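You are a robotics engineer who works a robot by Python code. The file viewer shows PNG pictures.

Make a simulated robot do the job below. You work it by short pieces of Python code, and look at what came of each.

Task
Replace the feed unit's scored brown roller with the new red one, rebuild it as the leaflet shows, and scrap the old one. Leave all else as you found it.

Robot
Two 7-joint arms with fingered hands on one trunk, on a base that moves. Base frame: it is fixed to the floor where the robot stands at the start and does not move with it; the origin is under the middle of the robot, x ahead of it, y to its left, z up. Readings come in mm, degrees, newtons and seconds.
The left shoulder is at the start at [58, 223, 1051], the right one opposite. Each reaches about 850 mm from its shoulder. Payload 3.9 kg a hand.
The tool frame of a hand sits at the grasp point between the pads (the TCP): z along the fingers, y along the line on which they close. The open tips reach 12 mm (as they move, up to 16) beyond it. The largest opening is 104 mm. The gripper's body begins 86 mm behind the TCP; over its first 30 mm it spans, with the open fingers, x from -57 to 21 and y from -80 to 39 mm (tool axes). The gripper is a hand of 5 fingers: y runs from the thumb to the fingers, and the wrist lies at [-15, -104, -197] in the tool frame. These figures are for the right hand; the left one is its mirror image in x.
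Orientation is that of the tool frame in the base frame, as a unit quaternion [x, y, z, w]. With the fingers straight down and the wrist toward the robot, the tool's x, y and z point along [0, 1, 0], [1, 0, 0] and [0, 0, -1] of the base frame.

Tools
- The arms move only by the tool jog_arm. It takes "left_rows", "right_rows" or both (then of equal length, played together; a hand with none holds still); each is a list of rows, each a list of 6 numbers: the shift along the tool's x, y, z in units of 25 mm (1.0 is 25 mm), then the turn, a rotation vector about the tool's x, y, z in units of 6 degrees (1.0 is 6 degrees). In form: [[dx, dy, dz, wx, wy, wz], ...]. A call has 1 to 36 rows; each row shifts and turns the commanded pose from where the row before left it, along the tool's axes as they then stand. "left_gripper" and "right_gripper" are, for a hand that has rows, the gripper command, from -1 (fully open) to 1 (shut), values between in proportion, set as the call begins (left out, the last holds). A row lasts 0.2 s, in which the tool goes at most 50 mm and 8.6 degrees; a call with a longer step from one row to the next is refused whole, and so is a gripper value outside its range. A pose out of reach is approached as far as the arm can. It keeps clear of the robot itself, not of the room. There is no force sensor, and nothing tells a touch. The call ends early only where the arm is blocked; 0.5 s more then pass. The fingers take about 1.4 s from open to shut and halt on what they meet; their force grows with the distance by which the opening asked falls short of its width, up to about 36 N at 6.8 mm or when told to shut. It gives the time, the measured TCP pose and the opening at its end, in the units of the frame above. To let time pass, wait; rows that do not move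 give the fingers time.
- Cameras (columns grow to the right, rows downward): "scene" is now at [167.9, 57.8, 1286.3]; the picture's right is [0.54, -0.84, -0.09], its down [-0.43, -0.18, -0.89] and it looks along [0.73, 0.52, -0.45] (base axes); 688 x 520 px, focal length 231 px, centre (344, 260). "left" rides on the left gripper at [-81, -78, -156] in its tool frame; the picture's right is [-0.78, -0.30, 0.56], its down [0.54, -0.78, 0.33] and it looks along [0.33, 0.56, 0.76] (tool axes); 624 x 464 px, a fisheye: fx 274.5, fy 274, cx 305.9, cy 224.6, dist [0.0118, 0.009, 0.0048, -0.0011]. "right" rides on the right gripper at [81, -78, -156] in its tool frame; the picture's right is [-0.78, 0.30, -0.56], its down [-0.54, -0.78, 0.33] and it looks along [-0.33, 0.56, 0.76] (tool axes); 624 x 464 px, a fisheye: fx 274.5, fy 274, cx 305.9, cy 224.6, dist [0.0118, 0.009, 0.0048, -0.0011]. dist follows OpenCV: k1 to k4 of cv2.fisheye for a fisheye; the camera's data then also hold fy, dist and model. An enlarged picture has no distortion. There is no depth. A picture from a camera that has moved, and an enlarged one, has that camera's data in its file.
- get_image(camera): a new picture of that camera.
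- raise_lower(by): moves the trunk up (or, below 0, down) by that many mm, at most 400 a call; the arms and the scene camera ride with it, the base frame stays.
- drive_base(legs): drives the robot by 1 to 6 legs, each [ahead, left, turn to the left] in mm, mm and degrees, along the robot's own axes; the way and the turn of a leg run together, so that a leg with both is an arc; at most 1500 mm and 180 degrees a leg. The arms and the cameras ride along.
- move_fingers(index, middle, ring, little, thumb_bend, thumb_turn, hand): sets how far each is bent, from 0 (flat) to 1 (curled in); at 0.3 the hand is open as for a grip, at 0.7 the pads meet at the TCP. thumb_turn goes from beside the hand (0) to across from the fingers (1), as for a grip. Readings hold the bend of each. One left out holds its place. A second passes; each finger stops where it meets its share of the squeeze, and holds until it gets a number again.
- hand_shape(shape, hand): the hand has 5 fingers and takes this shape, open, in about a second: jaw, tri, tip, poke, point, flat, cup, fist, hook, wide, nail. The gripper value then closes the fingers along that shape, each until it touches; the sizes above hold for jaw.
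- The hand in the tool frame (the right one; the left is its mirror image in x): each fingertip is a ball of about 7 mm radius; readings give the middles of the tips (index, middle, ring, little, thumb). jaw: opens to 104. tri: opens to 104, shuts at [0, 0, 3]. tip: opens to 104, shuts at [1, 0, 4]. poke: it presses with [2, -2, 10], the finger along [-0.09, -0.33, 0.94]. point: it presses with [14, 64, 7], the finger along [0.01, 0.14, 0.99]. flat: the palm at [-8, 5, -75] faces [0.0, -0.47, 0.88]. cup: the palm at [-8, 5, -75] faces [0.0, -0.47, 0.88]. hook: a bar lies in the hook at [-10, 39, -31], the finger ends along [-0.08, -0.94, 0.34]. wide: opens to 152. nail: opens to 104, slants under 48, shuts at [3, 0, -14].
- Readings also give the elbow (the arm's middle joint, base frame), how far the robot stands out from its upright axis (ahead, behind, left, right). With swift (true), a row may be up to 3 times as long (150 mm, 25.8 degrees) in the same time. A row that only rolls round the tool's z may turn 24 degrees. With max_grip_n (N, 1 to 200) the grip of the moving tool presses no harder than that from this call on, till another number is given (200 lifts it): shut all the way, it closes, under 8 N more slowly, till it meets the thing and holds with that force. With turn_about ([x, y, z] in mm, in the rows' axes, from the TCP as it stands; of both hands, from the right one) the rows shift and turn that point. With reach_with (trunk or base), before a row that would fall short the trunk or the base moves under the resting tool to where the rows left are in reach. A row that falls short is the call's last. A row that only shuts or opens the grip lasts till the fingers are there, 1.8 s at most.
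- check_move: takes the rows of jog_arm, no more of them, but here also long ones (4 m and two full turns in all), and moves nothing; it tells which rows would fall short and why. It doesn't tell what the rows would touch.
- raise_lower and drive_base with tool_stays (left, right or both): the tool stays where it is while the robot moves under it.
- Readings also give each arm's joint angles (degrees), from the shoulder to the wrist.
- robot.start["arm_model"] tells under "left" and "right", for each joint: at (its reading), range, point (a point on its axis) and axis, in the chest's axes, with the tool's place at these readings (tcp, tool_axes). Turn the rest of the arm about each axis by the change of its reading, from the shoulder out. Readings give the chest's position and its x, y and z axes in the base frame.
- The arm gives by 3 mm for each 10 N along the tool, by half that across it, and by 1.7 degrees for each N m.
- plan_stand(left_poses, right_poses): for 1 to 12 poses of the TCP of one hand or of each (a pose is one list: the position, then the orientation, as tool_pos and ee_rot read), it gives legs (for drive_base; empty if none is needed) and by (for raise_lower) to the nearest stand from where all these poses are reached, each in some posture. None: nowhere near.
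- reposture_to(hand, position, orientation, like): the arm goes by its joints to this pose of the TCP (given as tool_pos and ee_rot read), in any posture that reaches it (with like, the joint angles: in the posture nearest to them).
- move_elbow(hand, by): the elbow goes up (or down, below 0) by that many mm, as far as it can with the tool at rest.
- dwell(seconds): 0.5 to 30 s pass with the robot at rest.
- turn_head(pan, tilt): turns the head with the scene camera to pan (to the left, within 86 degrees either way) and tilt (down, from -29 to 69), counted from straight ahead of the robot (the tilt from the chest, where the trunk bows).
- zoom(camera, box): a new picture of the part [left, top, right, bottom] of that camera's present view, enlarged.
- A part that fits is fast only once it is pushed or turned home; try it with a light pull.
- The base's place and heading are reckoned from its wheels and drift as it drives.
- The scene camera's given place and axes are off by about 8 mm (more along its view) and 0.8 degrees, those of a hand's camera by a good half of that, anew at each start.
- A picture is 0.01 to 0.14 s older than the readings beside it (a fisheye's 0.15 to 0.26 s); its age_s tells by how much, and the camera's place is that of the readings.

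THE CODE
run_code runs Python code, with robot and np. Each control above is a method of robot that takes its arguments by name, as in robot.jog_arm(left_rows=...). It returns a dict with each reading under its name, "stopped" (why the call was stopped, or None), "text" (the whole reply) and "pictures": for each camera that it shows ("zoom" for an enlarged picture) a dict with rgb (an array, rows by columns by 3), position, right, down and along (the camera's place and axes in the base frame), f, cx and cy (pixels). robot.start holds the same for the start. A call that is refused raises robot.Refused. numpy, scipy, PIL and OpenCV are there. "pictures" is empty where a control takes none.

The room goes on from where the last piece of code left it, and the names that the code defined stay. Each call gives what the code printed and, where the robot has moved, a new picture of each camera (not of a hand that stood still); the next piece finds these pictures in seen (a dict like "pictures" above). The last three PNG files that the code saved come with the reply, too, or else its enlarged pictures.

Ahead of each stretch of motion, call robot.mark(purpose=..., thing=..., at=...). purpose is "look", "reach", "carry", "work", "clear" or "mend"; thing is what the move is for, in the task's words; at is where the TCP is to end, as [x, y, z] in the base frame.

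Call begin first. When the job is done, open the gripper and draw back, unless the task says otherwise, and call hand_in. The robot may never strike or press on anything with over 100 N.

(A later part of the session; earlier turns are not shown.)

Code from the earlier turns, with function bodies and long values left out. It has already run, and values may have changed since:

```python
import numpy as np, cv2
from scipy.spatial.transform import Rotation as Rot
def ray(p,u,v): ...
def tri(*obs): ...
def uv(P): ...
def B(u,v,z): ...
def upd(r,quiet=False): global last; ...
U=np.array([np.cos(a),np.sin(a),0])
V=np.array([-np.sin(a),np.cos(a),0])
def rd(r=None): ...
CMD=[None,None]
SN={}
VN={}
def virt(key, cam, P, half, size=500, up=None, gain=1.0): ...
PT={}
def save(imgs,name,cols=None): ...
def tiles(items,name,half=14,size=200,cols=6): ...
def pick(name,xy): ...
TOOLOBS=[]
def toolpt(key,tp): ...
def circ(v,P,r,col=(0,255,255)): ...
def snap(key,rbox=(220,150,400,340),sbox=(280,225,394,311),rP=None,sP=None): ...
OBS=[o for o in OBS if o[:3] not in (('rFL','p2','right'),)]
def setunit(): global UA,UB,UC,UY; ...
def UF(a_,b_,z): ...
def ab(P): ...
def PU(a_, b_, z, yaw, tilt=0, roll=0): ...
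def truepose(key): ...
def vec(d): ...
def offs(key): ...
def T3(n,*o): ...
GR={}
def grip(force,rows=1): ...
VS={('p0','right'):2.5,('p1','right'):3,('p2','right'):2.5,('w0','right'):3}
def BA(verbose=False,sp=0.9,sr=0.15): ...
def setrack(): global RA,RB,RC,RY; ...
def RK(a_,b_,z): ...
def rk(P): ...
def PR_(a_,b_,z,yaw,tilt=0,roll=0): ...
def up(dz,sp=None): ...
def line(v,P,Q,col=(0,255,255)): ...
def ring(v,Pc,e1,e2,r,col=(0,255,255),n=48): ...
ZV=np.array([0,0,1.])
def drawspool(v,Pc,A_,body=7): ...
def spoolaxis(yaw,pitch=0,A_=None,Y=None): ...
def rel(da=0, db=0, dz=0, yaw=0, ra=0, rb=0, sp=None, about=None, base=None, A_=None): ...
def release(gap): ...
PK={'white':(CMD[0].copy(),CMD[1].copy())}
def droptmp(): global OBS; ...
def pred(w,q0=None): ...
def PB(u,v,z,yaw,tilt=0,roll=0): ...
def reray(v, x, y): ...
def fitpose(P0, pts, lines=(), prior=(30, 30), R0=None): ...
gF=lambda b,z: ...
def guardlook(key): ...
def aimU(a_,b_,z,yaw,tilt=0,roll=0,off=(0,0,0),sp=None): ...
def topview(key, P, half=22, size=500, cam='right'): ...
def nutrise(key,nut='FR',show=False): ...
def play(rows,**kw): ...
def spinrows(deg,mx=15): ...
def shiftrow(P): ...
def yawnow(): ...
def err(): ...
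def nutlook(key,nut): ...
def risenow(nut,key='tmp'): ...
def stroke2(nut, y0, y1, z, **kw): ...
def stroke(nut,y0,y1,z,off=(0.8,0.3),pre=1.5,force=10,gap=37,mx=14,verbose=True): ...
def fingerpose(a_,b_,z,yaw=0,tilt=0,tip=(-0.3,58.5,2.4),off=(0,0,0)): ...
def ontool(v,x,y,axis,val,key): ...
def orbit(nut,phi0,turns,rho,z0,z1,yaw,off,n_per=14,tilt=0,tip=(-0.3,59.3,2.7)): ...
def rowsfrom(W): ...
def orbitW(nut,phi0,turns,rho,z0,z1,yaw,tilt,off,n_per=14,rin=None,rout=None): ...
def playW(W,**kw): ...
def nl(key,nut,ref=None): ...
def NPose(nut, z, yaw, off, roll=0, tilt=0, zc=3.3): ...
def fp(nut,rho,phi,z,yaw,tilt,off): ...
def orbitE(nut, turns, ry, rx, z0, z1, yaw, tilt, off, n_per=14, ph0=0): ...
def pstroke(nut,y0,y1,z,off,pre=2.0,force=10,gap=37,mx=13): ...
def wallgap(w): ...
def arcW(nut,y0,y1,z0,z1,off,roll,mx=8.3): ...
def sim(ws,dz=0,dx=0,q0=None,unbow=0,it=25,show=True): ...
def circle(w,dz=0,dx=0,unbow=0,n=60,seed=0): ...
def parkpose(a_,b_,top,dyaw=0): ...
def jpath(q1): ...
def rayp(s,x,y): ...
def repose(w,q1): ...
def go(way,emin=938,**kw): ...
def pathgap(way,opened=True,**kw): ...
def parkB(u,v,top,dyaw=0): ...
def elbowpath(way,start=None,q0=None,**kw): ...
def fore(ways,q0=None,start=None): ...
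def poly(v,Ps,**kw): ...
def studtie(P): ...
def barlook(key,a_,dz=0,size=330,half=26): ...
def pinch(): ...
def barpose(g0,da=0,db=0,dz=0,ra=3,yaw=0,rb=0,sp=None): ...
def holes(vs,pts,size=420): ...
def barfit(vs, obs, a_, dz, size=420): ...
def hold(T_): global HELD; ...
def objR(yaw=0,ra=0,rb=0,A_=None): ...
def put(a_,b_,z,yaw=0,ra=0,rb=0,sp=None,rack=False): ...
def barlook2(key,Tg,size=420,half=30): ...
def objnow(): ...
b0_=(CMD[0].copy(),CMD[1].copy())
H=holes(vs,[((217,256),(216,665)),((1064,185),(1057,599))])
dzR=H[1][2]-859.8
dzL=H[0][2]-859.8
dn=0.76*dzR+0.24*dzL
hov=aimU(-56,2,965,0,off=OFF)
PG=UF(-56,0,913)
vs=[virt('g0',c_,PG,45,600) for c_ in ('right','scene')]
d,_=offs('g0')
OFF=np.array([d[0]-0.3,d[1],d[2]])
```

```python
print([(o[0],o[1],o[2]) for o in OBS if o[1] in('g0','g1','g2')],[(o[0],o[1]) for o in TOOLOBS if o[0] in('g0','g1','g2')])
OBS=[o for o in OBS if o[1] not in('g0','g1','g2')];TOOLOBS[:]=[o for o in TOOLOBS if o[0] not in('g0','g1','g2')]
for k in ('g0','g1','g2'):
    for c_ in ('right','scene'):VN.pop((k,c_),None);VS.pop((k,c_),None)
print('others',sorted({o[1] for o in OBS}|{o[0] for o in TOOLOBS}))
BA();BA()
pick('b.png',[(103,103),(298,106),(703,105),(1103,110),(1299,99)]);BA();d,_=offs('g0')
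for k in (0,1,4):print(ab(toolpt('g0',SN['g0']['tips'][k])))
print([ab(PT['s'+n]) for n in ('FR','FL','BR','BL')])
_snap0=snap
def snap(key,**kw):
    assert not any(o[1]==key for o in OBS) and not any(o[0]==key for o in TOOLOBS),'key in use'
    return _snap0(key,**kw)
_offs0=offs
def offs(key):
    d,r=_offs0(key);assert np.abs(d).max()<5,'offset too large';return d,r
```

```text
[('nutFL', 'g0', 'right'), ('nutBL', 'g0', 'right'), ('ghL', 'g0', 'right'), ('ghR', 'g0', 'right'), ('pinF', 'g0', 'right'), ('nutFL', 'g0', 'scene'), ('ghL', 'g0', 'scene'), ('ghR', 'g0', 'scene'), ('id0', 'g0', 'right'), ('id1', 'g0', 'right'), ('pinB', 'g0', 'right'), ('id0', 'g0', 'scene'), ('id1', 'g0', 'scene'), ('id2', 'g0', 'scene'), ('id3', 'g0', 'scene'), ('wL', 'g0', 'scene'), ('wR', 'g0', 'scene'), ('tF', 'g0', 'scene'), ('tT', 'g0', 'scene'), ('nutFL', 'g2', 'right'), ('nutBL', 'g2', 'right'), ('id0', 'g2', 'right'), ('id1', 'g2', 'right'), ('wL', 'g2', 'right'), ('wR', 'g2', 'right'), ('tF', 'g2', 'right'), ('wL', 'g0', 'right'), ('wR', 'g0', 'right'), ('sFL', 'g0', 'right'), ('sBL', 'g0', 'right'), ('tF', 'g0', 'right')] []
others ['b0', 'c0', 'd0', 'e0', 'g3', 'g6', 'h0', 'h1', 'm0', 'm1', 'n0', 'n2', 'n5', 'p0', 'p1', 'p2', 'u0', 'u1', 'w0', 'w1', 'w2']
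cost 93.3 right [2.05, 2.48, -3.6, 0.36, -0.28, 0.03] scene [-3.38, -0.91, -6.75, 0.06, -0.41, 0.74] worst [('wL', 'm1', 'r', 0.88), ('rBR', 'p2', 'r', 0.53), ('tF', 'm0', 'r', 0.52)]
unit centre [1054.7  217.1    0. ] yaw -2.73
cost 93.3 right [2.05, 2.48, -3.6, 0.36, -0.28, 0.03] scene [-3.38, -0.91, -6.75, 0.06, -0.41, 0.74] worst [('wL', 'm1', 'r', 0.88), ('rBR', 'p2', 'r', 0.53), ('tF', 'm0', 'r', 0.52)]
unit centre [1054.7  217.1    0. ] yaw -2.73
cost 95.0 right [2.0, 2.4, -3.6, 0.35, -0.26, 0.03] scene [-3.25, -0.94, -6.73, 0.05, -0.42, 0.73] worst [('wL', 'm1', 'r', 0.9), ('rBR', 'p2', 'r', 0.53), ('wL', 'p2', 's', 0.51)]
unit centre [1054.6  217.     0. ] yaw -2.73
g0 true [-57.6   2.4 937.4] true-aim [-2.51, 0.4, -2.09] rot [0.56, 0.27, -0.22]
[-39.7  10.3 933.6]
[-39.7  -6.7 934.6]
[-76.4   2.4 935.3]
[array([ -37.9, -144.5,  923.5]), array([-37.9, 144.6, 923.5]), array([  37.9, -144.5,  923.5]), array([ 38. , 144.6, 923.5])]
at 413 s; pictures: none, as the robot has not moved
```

```python
OFF=np.array([-2.4,0.3,-1.8])
robot.mark(purpose='mend',thing='yellow guard',at=list(aimU(-55.7,0.3,915.3,0)[0]))
go([aimU(-50,0.3,948,0,off=OFF,sp=20),aimU(-55.7,0.3,934,0,off=OFF,sp=10),aimU(-55.7,0.3,915.3,0,off=OFF,sp=7)],gap=28,hold=1)
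snap('ga1',rbox=None,sbox=None,rP=[PG],sP=[PG])
vs=[virt('ga1',c_,PG,32,500) for c_ in ('right','scene')]
for v in vs:
    for k in (0,1,4):circ(v,toolpt('ga1',SN['ga1']['tips'][k]),7.3)
save(vs,'a.png',2)
for k in (0,1,4):print(ab(toolpt('ga1',SN['ga1']['tips'][k])))
```

```text
elbow low [ 787.  -49. 1001.] leaflet 999.0 end q [ 75.  67. -45.  94.  45. -99.  64.] ikerr 0.0
t 414.8 uvz [997.6 218.7 915. ] gap 27.3 q [ 75.  68. -46.  95.  47. -98.  65.] elbow [ 784.  -55. 1002.]
 bend [0.6, 0.6, 0.95, 0.96, 0.6, 1.0] tips [[8.5, 20.9, 3.2], [-9.2, 21.7, 3.9], [-24.5, -7.4, -54.4], [-35.9, -7.8, -62.4], [-0.5, -21.4, 3.4]]
 err uvz [-3.81, -0.86, -2.1] rot(u,v,z) [0.55, 0.21, 0.06]
ga1 rest pose [1000.3  219.7  916.3] minus aim [-1.1, 0.17, -0.76] [0.54, 0.21, -0.24]
[-33.5   8.6 913.1]
[-32.8  -9.1 912.3]
[-75.8  -0.3 913. ]
at 415 s; pictures: scene, right, a.png
```

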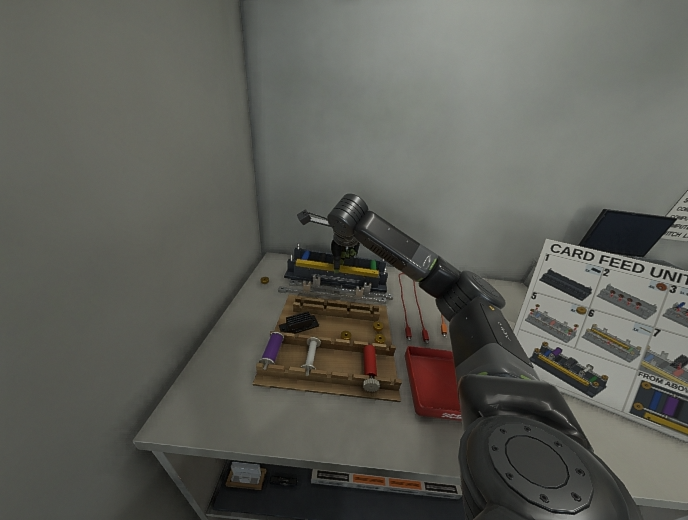

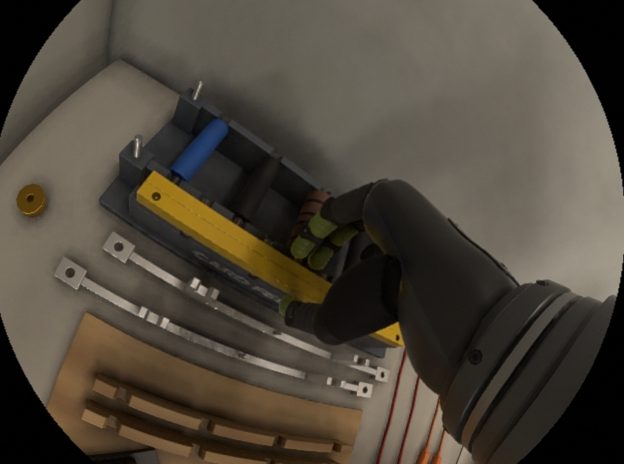

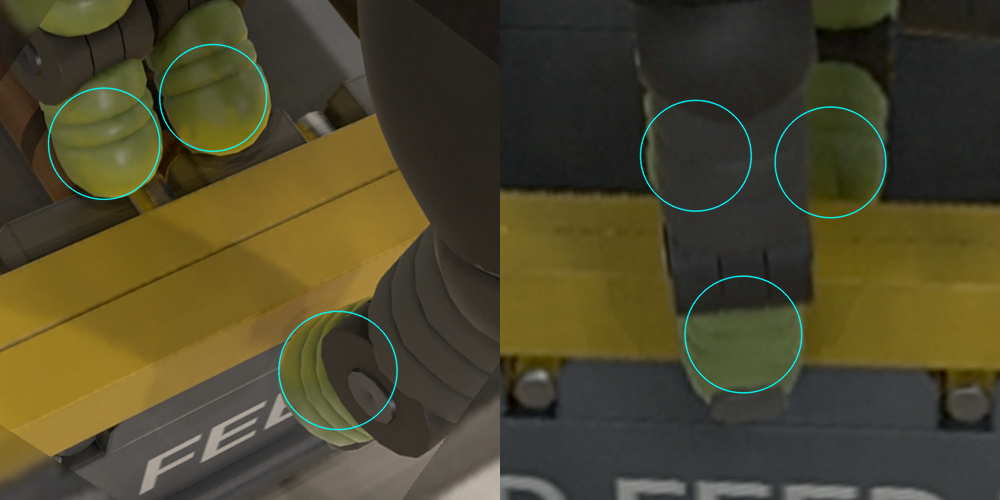

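```python
grip(14);print(err());GR['guard']=(CMD[0].copy(),CMD[1].copy())
robot.mark(purpose='carry',thing='yellow guard',at=list(PB(780,400,864,90)[0]))
go([up(16,4),up(26,7)],hold=2)
def glook(key,Tg,size=420,half=26):
    E=[Tg[0]+Tg[1]@np.array(p) for p in ((0,111.6,10),(0,0,8),(0,-111.6,10))]
    snap(key,rbox=None,sbox=None,rP=E,sP=E)
    vs=[virt(key,c_,P,half,size,gain=1.1) for c_ in ('right','scene') for P in E];save(vs,'a.png',3);return vs
vs=glook('ga2',(UF(-61,0,902.5+26),objR()))
```

```text
t 416.4 uvz [997.6 219.2 915.2] gap 14.5 q [ 75.  68. -46.  95.  47. -98.  65.] elbow [ 784.  -55. 1002.]
 bend [0.66, 0.66, 0.99, 1.0, 0.64, 1.0] tips [[8.3, 13.1, 4.2], [-9.3, 12.8, 4.4], [-23.8, -8.2, -61.0], [-36.4, -6.5, -66.9], [-0.1, -14.3, 3.1]]
[-3.8 -0.6 -1.9]
elbow low [ 787.  -49. 1005.] leaflet 999.0 end q [  79.   66.  -45.   93.   46. -102.   62.] ikerr 0.0
t 418.5 uvz [999.7 218.9 941.4] gap 12.2 q [  78.   67.  -45.   94.   47. -101.   62.] elbow [ 790.  -42. 1011.]
 bend [0.68, 0.69, 1.0, 1.0, 0.65, 1.0] tips [[8.2, 10.7, 2.9], [-10.0, 10.8, 2.2], [-24.9, -4.5, -65.0], [-36.7, -4.6, -70.5], [-0.4, -11.6, 2.4]]
 err uvz [-1.67, -0.66, -1.7] rot(u,v,z) [0.39, 0.25, 0.06]
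ga2 rest pose [1000.7  219.4  942.1] minus aim [-0.67, -0.21, -1.04] [0.45, 0.29, -0.18]
at 419 s; pictures: scene, right, a.png
```

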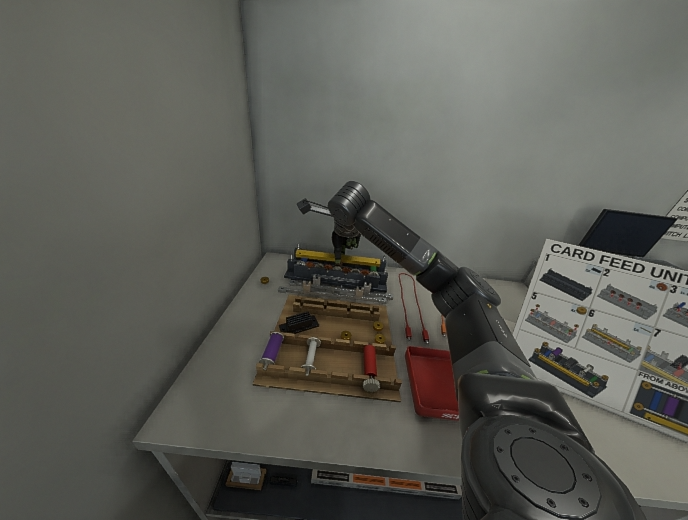

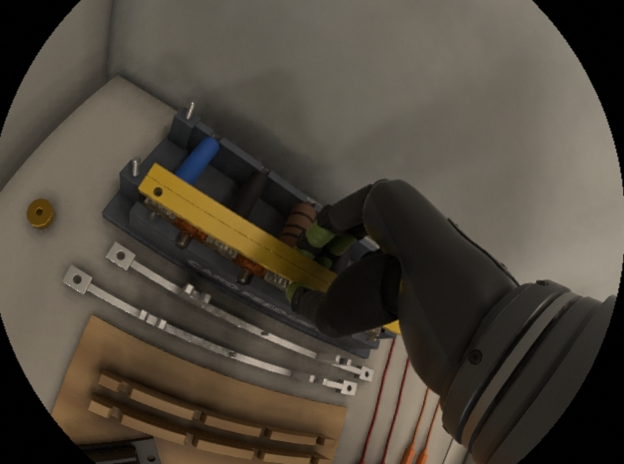

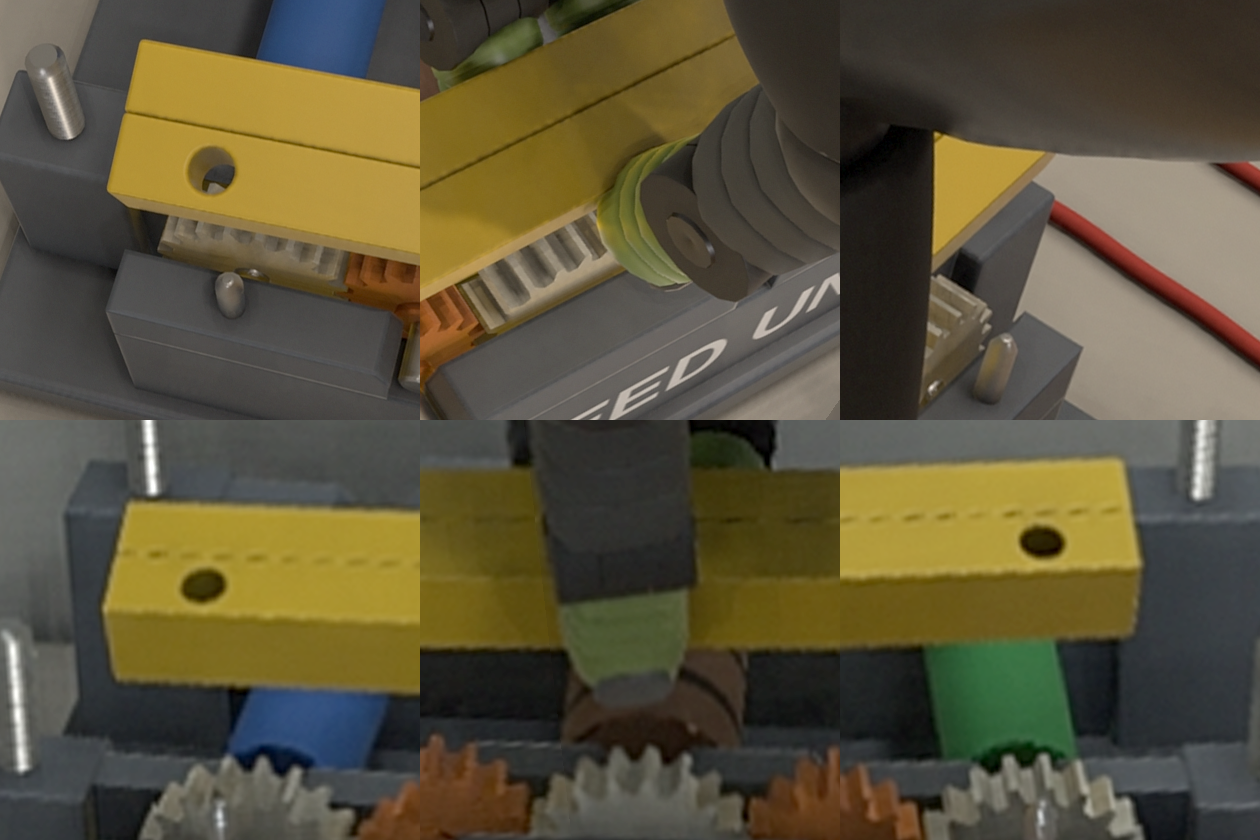

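```python
GH=12.7
def gfit(vs,obs,P0,R0=None,size=420):return fitpose(P0,[(vs[i],x%size,y%size,p) for i,x,y,p in obs],R0=R0)
T_=gfit(vs,[(0,212,171,(0,111.6,GH)),(0,108,188,(-4.5,124,GH)),(0,139,41,(14.6,124,GH)),(3,204,586,(0,111.6,GH)),(3,104,612,(-4.5,124,GH)),(3,129,503,(14.6,124,GH)),(3,115,682,(-4.5,124,0)),(5,1042,542,(0,-111.6,GH)),(5,1141,568,(-4.5,-124,GH)),(5,1120,459,(14.6,-124,GH)),(5,1134,634,(-4.5,-124,0))],UF(-61,0,928.5))
hold(T_);print(HELD[0].round(1),Rot.from_matrix(HELD[1]@PU(0,0,0,0)[1].T@objR()).as_euler('xyz',degrees=True).round(1))
for k in (0,1,4):print((T_[1].T@(toolpt('ga2',SN['ga2']['tips'][k])-T_[0])).round(1))
print(ab(B(790,400,0)),[uv(PT[n]) for n in ('rFL','rBL')])
def putB(u,v,z,yaw,ra=0,rb=0,sp=None):
    P=B(u,v,z);Ro=Rot.from_rotvec(ZV*np.radians(yaw)).as_matrix()@np.stack([U,V,ZV],1)@Rot.from_euler('xy',[ra,rb],degrees=True).as_matrix()
    w=(P+Ro@HELD[0],Ro@HELD[1]);return w+(sp,) if sp else w
for rb in (0,-6,-12):
  fore([[up(15),putB(900,300,950,40,0,rb),putB(790,402,915,90,0,rb)],[putB(790,402,851,90,0,rb)]])
```

```text
shift [9.64, 0.7, 3.26] rot(a,b,z) [-0.61, -15.58, 1.59] sd [0.58, 0.11, 0.33, 0.23, 1.08, 0.28] maxres 0.44
[ 1.2 -0.8 11.4] [ 0.4 15.6 -1.5]
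[10.   6.9  5. ]
[  9.7 -11.3   5.4]
[-11.6  -1.   11.5]
[-273.1  170.2    0. ] [array([657.8, 345.4, 855.8]), array([916.5, 344.6, 855.8])]
  low [793.  95. 990.] end [793.  95. 990.] [  83.   42.  -47.   92.   76. -100.    3.] err 0.0
  low [789.  77. 960.] end [789.  77. 960.] [ 76.  43. -49.  95.  73. -93.   2.] err 0.0
  low [795.  71. 984.] end [795.  71. 984.] [ 81.  46. -46.  97.  77. -94.   3.] err 0.0
  low [790.  53. 956.] end [790.  53. 956.] [ 73.  47. -47.  99.  74. -87.   2.] err 0.0
  low [796.  45. 980.] end [796.  45. 980.] [ 78.  50. -44. 101.  79. -87.   3.] err 0.0
  low [789.  27. 954.] end [789.  27. 954.] [ 70.  51. -46. 103.  75. -79.   2.] err 0.0
at 419 s; pictures: none, as the robot has not moved
```

```python
go([up(14,8),putB(930,290,945,35,0,-15),putB(830,385,930,80,0,-15),putB(795,402,905,90,0,-15)],step=30,rstep=7)
r=upd(robot.move_elbow(hand='right',by=45));rd()
go([putB(795,402,860,90,0,-14)],step=14,hold=2)
vs=glook('ga3',objnow())
```

```text
elbow low [794.  29. 974.] leaflet 999.0 end q [ 75.  52. -44. 102.  79. -82.   2.] ikerr 0.0
t 422.9 uvz [794.6 399.9 915.3] gap 13.0 q [ 76.  53. -45. 103.  80. -81.   3.] elbow [795.  30. 979.]
 bend [0.7, 0.68, 1.0, 1.0, 0.66, 1.0] tips [[7.4, 9.4, 1.6], [-8.6, 10.9, 3.6], [-24.9, -4.5, -65.0], [-36.7, -4.6, -70.5], [-1.3, -11.4, 2.1]]
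 err uvz [-1.24, -0.26, -1.05] rot(u,v,z) [0.14, 0.44, 0.17]
t 424.0 uvz [794.4 399.8 915.1] gap 12.5 q [ 88.  58. -62. 103.  86. -72.   4.] elbow [ 801.    8. 1020.]
 bend [0.68, 0.68, 1.0, 1.0, 0.66, 1.0] tips [[8.5, 10.9, 3.4], [-8.6, 10.9, 3.6], [-24.9, -4.5, -65.0], [-36.7, -4.6, -70.5], [0.8, -10.9, 2.2]]
elbow low [ 797.    6. 1005.] leaflet 999.0 end q [ 83.  58. -65. 103.  83. -68.   3.] ikerr 0.0
t 425.2 uvz [792.8 398.8 868.9] gap 12.5 q [ 82.  59. -64. 104.  83. -68.   3.] elbow [ 802.    4. 1001.]
 bend [0.68, 0.68, 1.0, 1.0, 0.66, 1.0] tips [[8.5, 10.9, 3.4], [-8.6, 10.9, 3.6], [-24.9, -4.5, -65.0], [-36.7, -4.6, -70.5], [0.8, -10.9, 2.2]]
 err uvz [-3.0, -1.57, -2.48] rot(u,v,z) [0.15, 0.18, 0.18]
ga3 rest pose [792.4 398.9 870.7] minus aim [-3.37, -1.46, -0.67] [0.19, 0.38, -0.04]
at 425 s; pictures: scene, right, a.png
```

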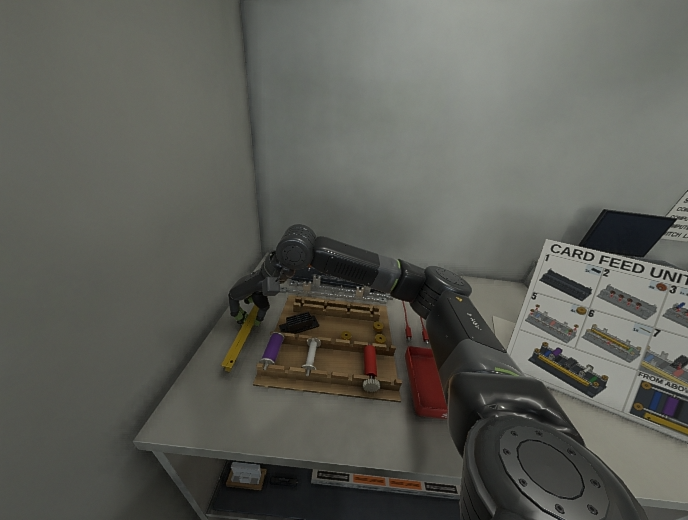

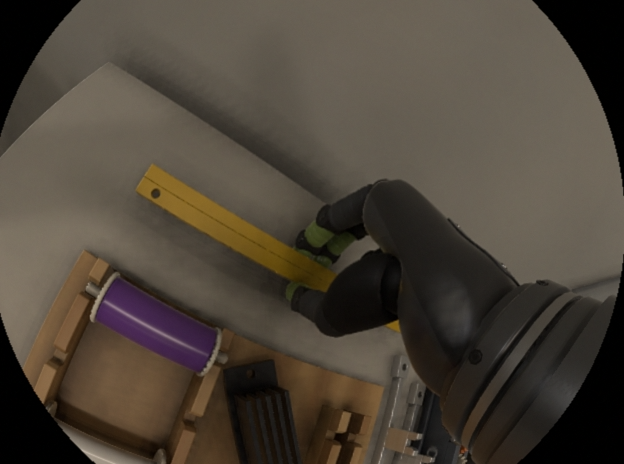

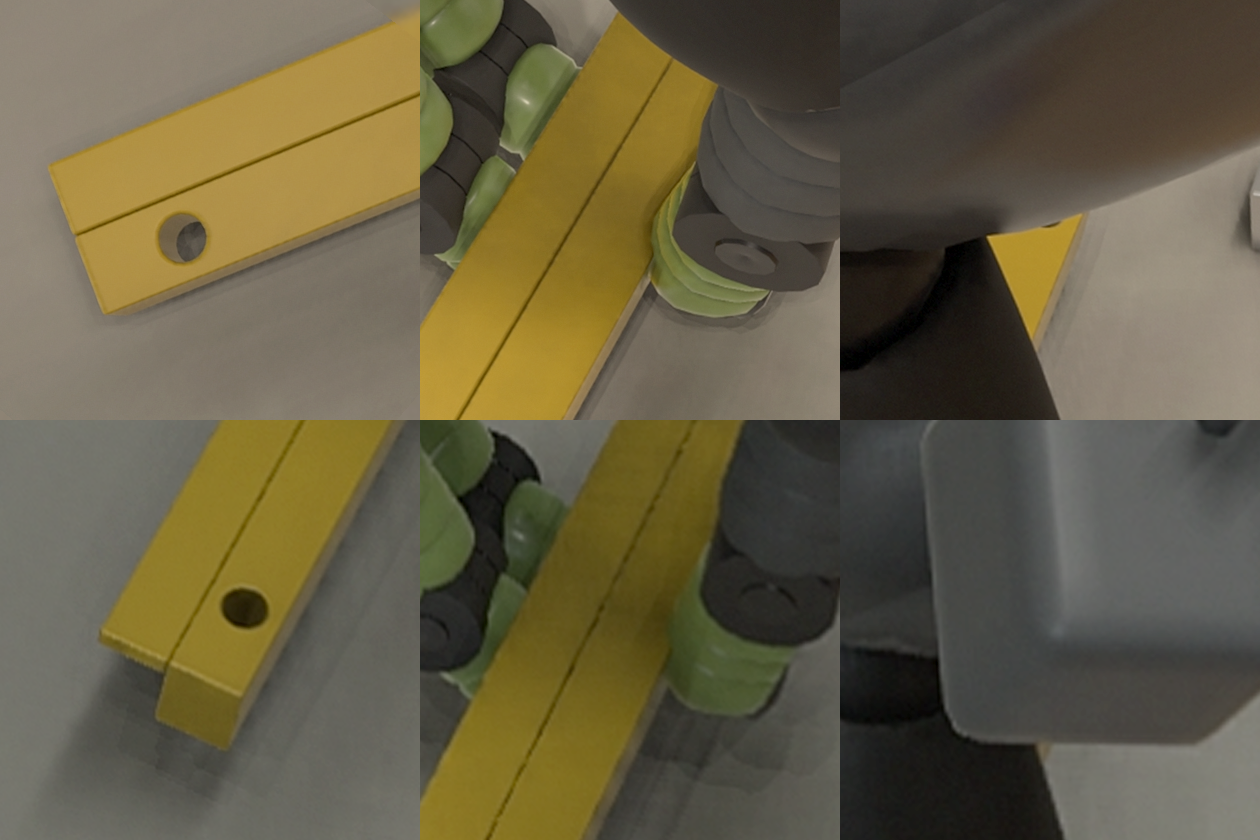

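```python
go([putB(795,402,852.3,90,0,-13.5)],step=4,quiet=True);print(err())
PK['guard']=(CMD[0].copy(),CMD[1].copy())
robot.mark(purpose='clear',thing='yellow guard',at=list(up(70)[0]))
release(20);release(31)
vs=glook('ga4',(B(792,400,851),objR(90-UY)))
```

```text
[-2.6 -1.4  0.8]
t 427.1 uvz [793.  399.6 864.2] gap 18.2 q [ 82.  58. -64. 104.  82. -67.   3.] elbow [ 797.    3. 1000.]
 bend [0.65, 0.65, 1.0, 1.0, 0.63, 1.0] tips [[7.5, 13.5, 2.7], [-8.6, 14.6, 3.1], [-24.9, -4.5, -65.0], [-36.7, -4.6, -70.5], [0.4, -14.4, 2.7]]
t 428.3 uvz [793.  399.6 864.2] gap 28.7 q [ 82.  58. -64. 104.  83. -67.   3.] elbow [ 797.    3. 1000.]
 bend [0.58, 0.58, 0.96, 0.97, 0.59, 1.0] tips [[7.5, 21.6, 4.2], [-8.7, 23.8, 4.3], [-24.9, -6.5, -56.4], [-37.0, -6.4, -62.1], [0.1, -23.3, 3.2]]
ga4 rest pose [793.  399.2 862.8] minus aim [-2.8, -1.28, -0.86] [0.3, 0.3, -0.05]
at 428 s; pictures: scene, right, a.png
```

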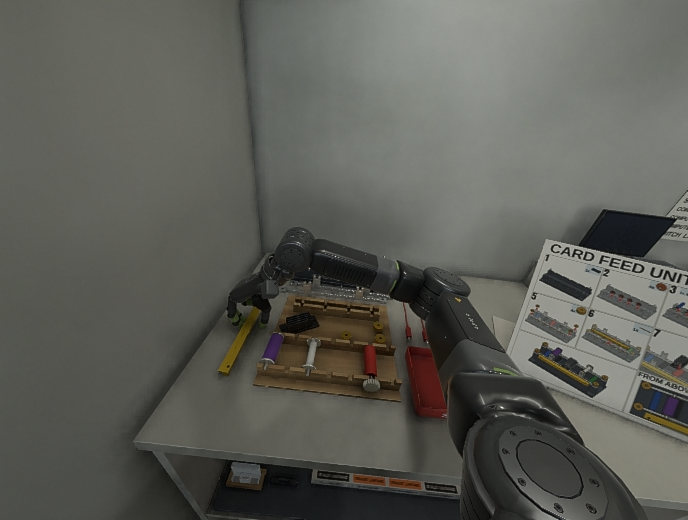

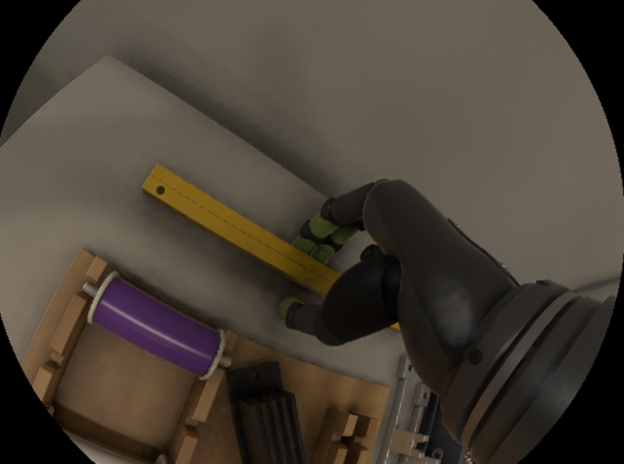

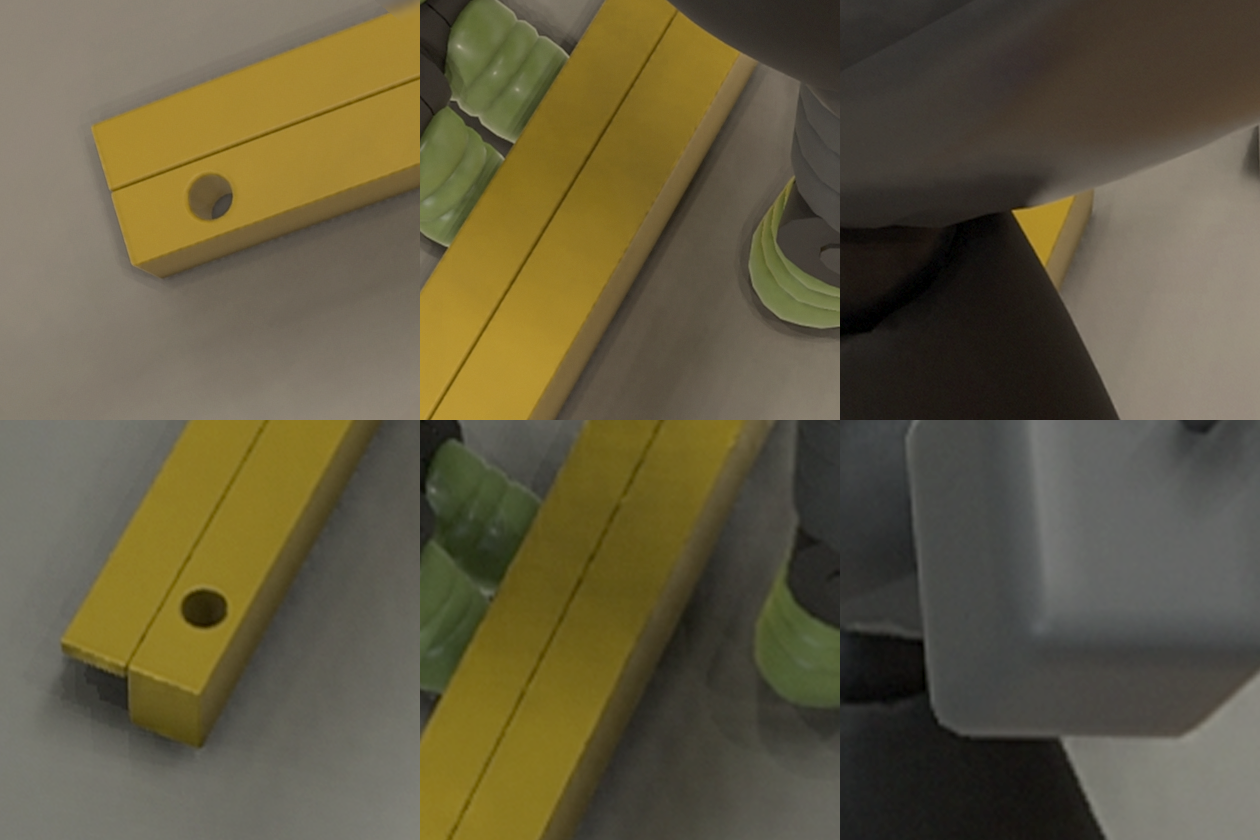

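```python
TG=gfit(vs,[(0,210,197,(0,111.6,GH)),(0,132,263,(-4.5,124,GH)),(0,92,126,(14.6,124,GH)),(0,162,278,(-4.5,124,0)),(3,204,608,(0,111.6,GH)),(3,198,694,(-4.5,124,GH)),(3,62,643,(14.6,124,GH)),(3,202,747,(-4.5,124,0)),(2,1091,190,(-4.5,-124,GH))],B(792,400,851),objR(90-UY));print(uv(TG[0]))
OFF=np.array([-1.3,0.2,-1.5])
hov=aimU(-5,0,938,89,off=OFF)
robot.mark(purpose='reach',thing='scored brown roller',at=list(aimU(-5,0,899,89)[0]))
c0_=(CMD[0].copy(),CMD[1].copy())
go([(c0_[0]+V*6+ZV*0.5,c0_[1],4),(c0_[0]+V*6.5+ZV*20,c0_[1],8),(c0_[0]+V*5+U*15+ZV*65,c0_[1]),aimU(-60,25,958,89),hov+(14,)],gap=35,hold=2,step=40)
PRl=UF(-5,0,900);PGe=UF(-50,0,900)
snap('ra0',rbox=None,sbox=None,rP=[PRl,PGe,UF(38,0,896),PT['sFR'],PT['sBR'],PT['sFL'],PT['sBL'],PT['wL'],PT['wR'],UF(-50,30,900),UF(-50,-30,900)],sP=[PRl,PGe])
vs=[virt('ra0',c_,UF(-15,0,900),62,700) for c_ in ('right','scene')];save(vs,'a.png')
tiles([(n,'ra0','right') for n in ('wL','wR','sFR','sFL','sBR','sBL','tF')],'b.png',cols=7,size=200,half=10)
```

```text
shift [3.32, -1.04, -4.74] rot(a,b,z) [2.34, -5.97, 0.6] sd [0.27, 0.12, 0.25, 0.11, 1.06, 0.08] maxres 0.67
[793.  403.3 846.3]
elbow low [ 797.   11. 1000.] leaflet 999.0 end q [ 95.  62. -56.  46.  97. -87. -53.] ikerr 0.0
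t 432.7 uvz [1050.5  217.5  936.3] gap 32.5 q [ 94.  62. -55.  48.  98. -88. -52.] elbow [ 796.  -13. 1040.]
 bend [0.56, 0.57, 0.95, 0.96, 0.58, 1.0] tips [[9.1, 25.4, 3.7], [-9.1, 23.8, 3.1], [-24.9, -6.5, -56.4], [-36.5, -8.5, -61.4], [0.2, -25.1, 3.1]]
 err uvz [-0.46, 0.44, -3.2] rot(u,v,z) [0.3, 0.28, 0.43]
ra0 rest pose [1048.1  217.1  937. ] minus aim [-2.81, 0.1, -2.54] [0.36, 0.34, 0.12]
at 433 s; pictures: scene, right, a.png, b.png
```

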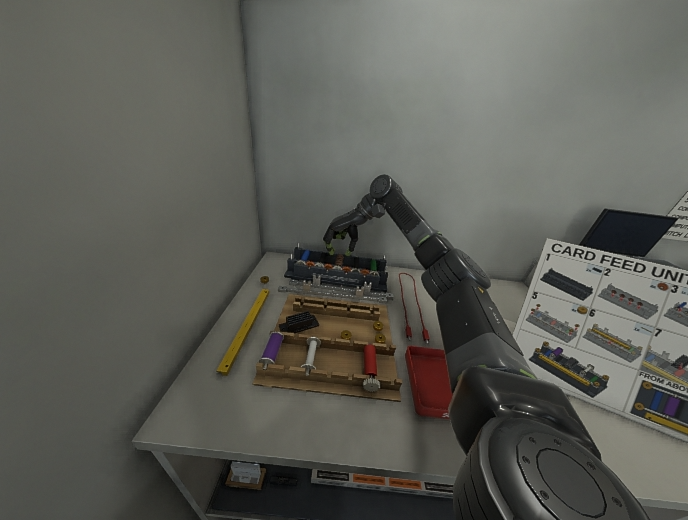

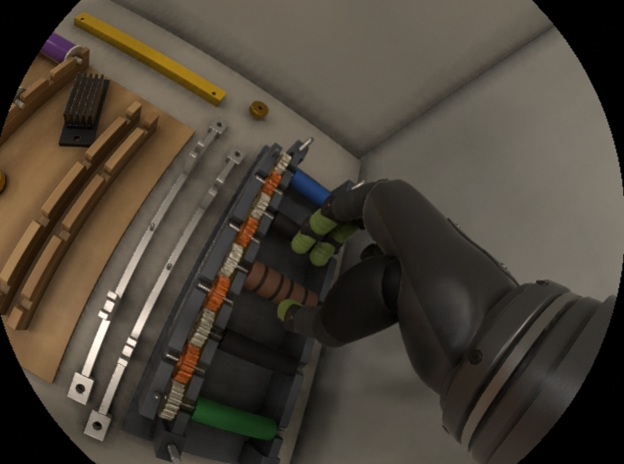

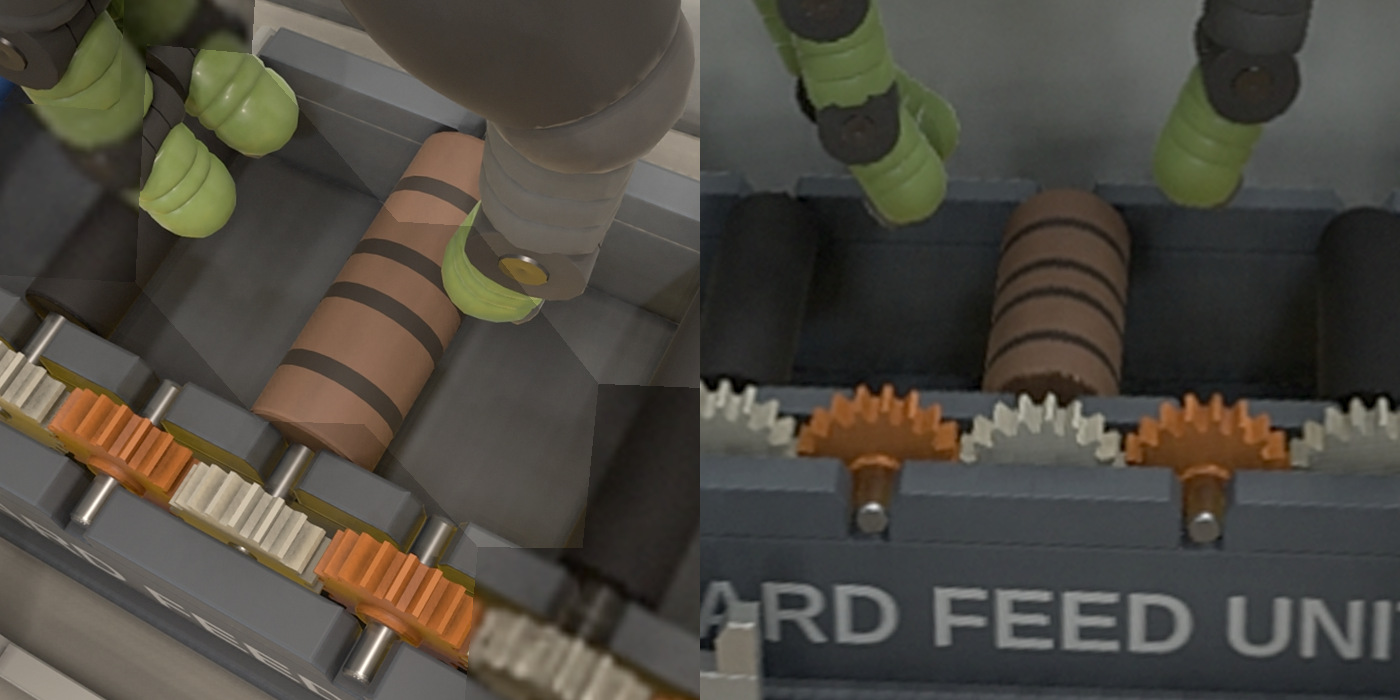

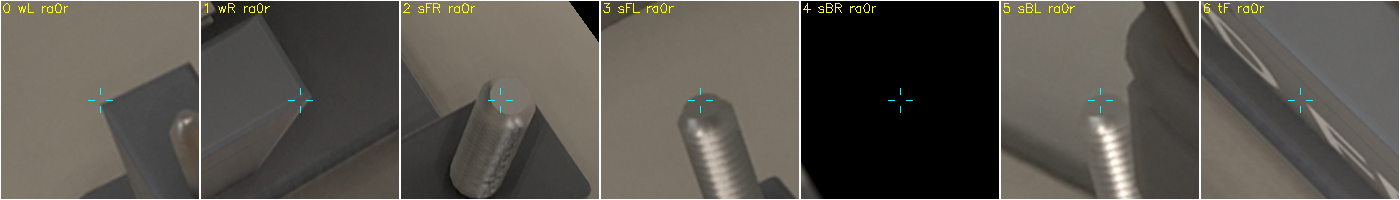

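```python
pick('b.png',[(101,107),(311,100),(509,96),(703,108),(1103,106)]);BA();d,_=offs('ra0')
for k in (0,1,4):print(ab(toolpt('ra0',SN['ra0']['tips'][k])))
Pr=RK(150,-90,875)
snap('ra0b',rbox=None,sbox=None,rP=[Pr,RK(150,0,875)],sP=[Pr,RK(150,0,875)])
vs=[virt('ra0b',c_,Pr,45,700) for c_ in ('right','scene')]
save(vs,'a.png')
save([virt('ra0b','scene',RK(150,0,875),130,(1300,400))],'b.png')
```

```text
cost 96.7 right [1.94, 2.41, -3.54, 0.35, -0.26, 0.03] scene [-3.19, -0.92, -6.63, 0.05, -0.41, 0.73] worst [('wL', 'm1', 'r', 0.9), ('rBR', 'p2', 'r', 0.53), ('wL', 'p2', 's', 0.52)]
unit centre [1054.7  217.     0. ] yaw -2.73
ra0 true [ -6.3   0.6 936.9] true-aim [-2.54, 0.74, -2.59] rot [0.43, 0.34, 0.14]
[-15.   26.2 933.5]
[  3.2  24.3 933.9]
[ -6.9 -24.5 933.6]
ra0b rest pose [1048.1  217.1  937. ] minus aim [-2.81, 0.1, -2.54] [0.36, 0.34, 0.12]
at 433 s; pictures: a.png, b.png
```

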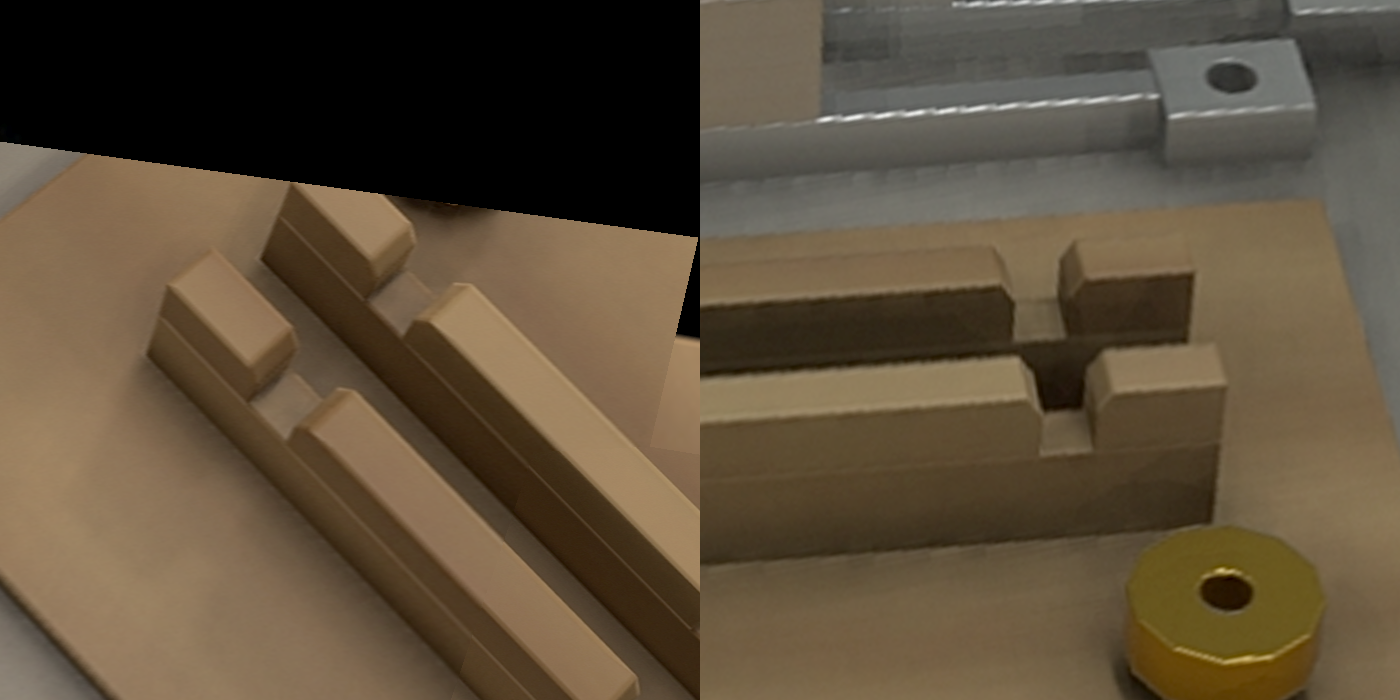

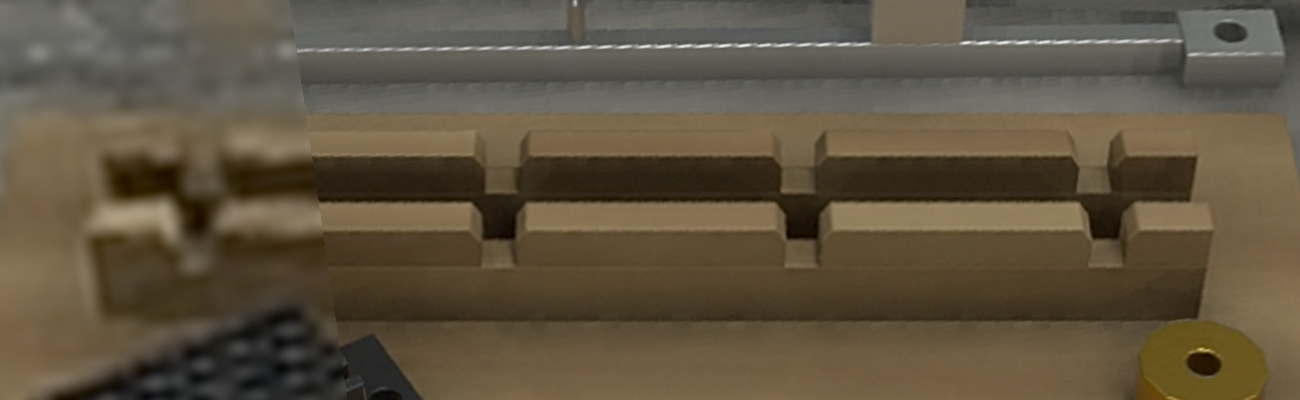

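```python
for p,q in (((167,288),(488,237)),((214,249),(496,271)),((291,184),(516,344)),((471,284),(320,355))):
    X,e=tri((vs[0],*p),(vs[1],*q));print(rk(X),e.round(1))
o,dd=ray(vs[1],526,385);print(rk(o+dd*(881.7-o[2])/dd[2]))
OFF=np.array([-2.0,0.7,-2.4])
go([aimU(-5,0,899.3,89,off=OFF,sp=10)],hold=1)
grip(12);print(err());GR['brown']=(CMD[0].copy(),CMD[1].copy())
snap('ra1',rbox=None,sbox=None,rP=[PRl,PGe,UF(38,0,896),PT['sFR'],PT['sFL'],PT['wL'],PT['wR']],sP=[PRl,PGe])
vs=[virt('ra1',c_,UF(-15,0,900),62,700) for c_ in ('right','scene')];save(vs,'a.png')
```

```text
[ 164.1 -110.3  880.5] [0. 0.]
[ 156.2 -110.   881.3] [0.2 0.2]
[ 142.2 -110.1  881.1] [0.2 0.2]
[136.9 -84.  886.4] [0.5 0.5]
[ 133.7 -109.5  881.7]
elbow low [ 797.  -22. 1027.] leaflet 999.0 end q [ 89.  63. -55.  49.  99. -83. -53.] ikerr 0.0
t 434.1 uvz [1050.6  216.4  900.1] gap 32.5 q [ 90.  64. -58.  49. 102. -82. -54.] elbow [ 799.  -22. 1029.]
 bend [0.56, 0.57, 0.95, 0.96, 0.58, 1.0] tips [[9.1, 25.4, 3.7], [-9.1, 23.8, 3.1], [-24.9, -6.5, -56.4], [-36.5, -8.5, -61.4], [0.2, -25.1, 3.1]]
 err uvz [-1.05, 0.03, -1.6] rot(u,v,z) [0.3, 0.28, 0.18]
t 435.9 uvz [1050.4  216.5  899.9] gap 16.9 q [ 90.  64. -58.  50. 102. -82. -54.] elbow [ 799.  -22. 1029.]
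 bend [0.62, 0.63, 1.0, 1.0, 0.63, 1.0] tips [[9.2, 15.2, 5.6], [-8.9, 16.1, 3.6], [-24.5, -7.2, -62.6], [-36.0, -7.9, -67.9], [-0.4, -16.8, 2.7]]
[-1.2  0.  -1.8]
ra1 rest pose [1049.2  215.6  899.9] minus aim [-2.42, -0.85, -1.82] [0.24, 0.29, 0.03]
at 436 s; pictures: scene, right, a.png
```

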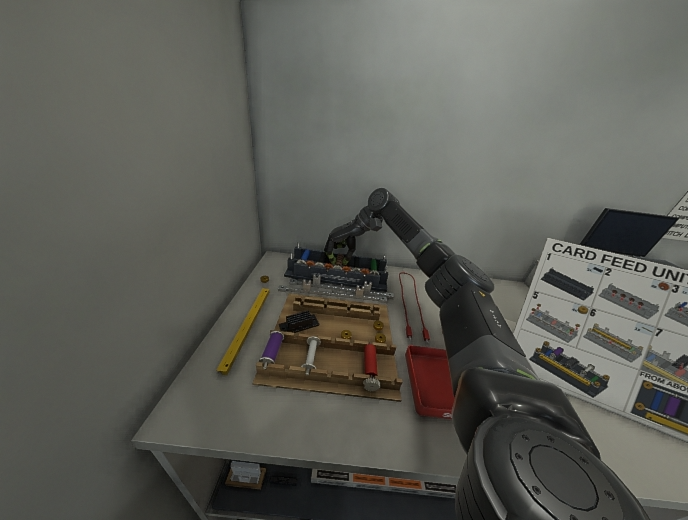

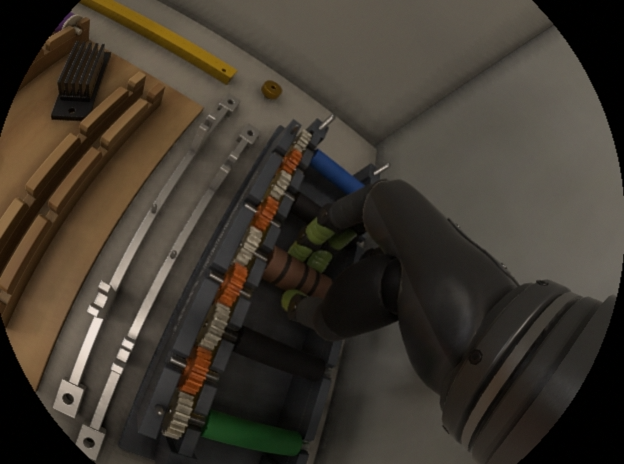

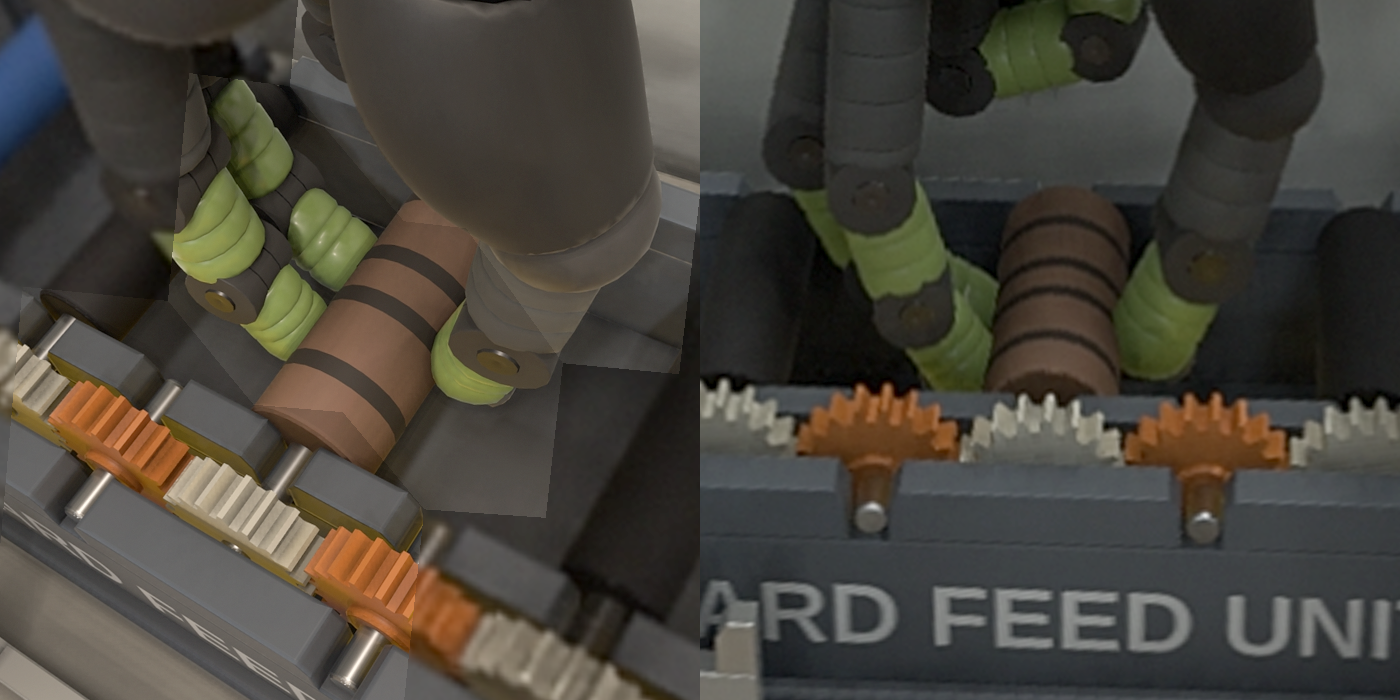

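```python
hold((UF(0,0,895.8),objR()))
robot.mark(purpose='carry',thing='scored brown roller',at=list(put(149,-70,893,-90,rack=True)[0]))
go([up(18,4),up(40,9)],hold=2)
snap('ra2',rbox=None,sbox=None,rP=[PRl+ZV*40,PGe,PGe+ZV*40,UF(38,0,896),PT['sFR'],PT['sFL'],PT['wL'],PT['wR']],sP=[PRl,PGe])
vs=[virt('ra2',c_,UF(-15,0,915),62,700) for c_ in ('right','scene')];save(vs,'a.png')
```

```text
elbow low [ 797.  -22. 1031.] leaflet 999.0 end q [ 96.  62. -58.  46.  98. -87. -53.] ikerr 0.0
t 438.0 uvz [1049.6  216.3  940.2] gap 17.0 q [ 95.  63. -57.  47.  98. -88. -52.] elbow [ 801.  -14. 1045.]
 bend [0.62, 0.63, 1.0, 1.0, 0.63, 1.0] tips [[9.2, 15.2, 5.6], [-8.9, 16.1, 3.6], [-24.8, -3.2, -66.2], [-37.1, -5.0, -71.8], [-0.4, -16.8, 2.7]]
 err uvz [-2.07, -0.09, -1.5] rot(u,v,z) [0.3, 0.28, 0.18]
ra2 rest pose [1048.9  215.9  940.5] minus aim [-2.73, -0.47, -1.24] [0.37, 0.35, 0.0]
at 438 s; pictures: scene, right, a.png
```

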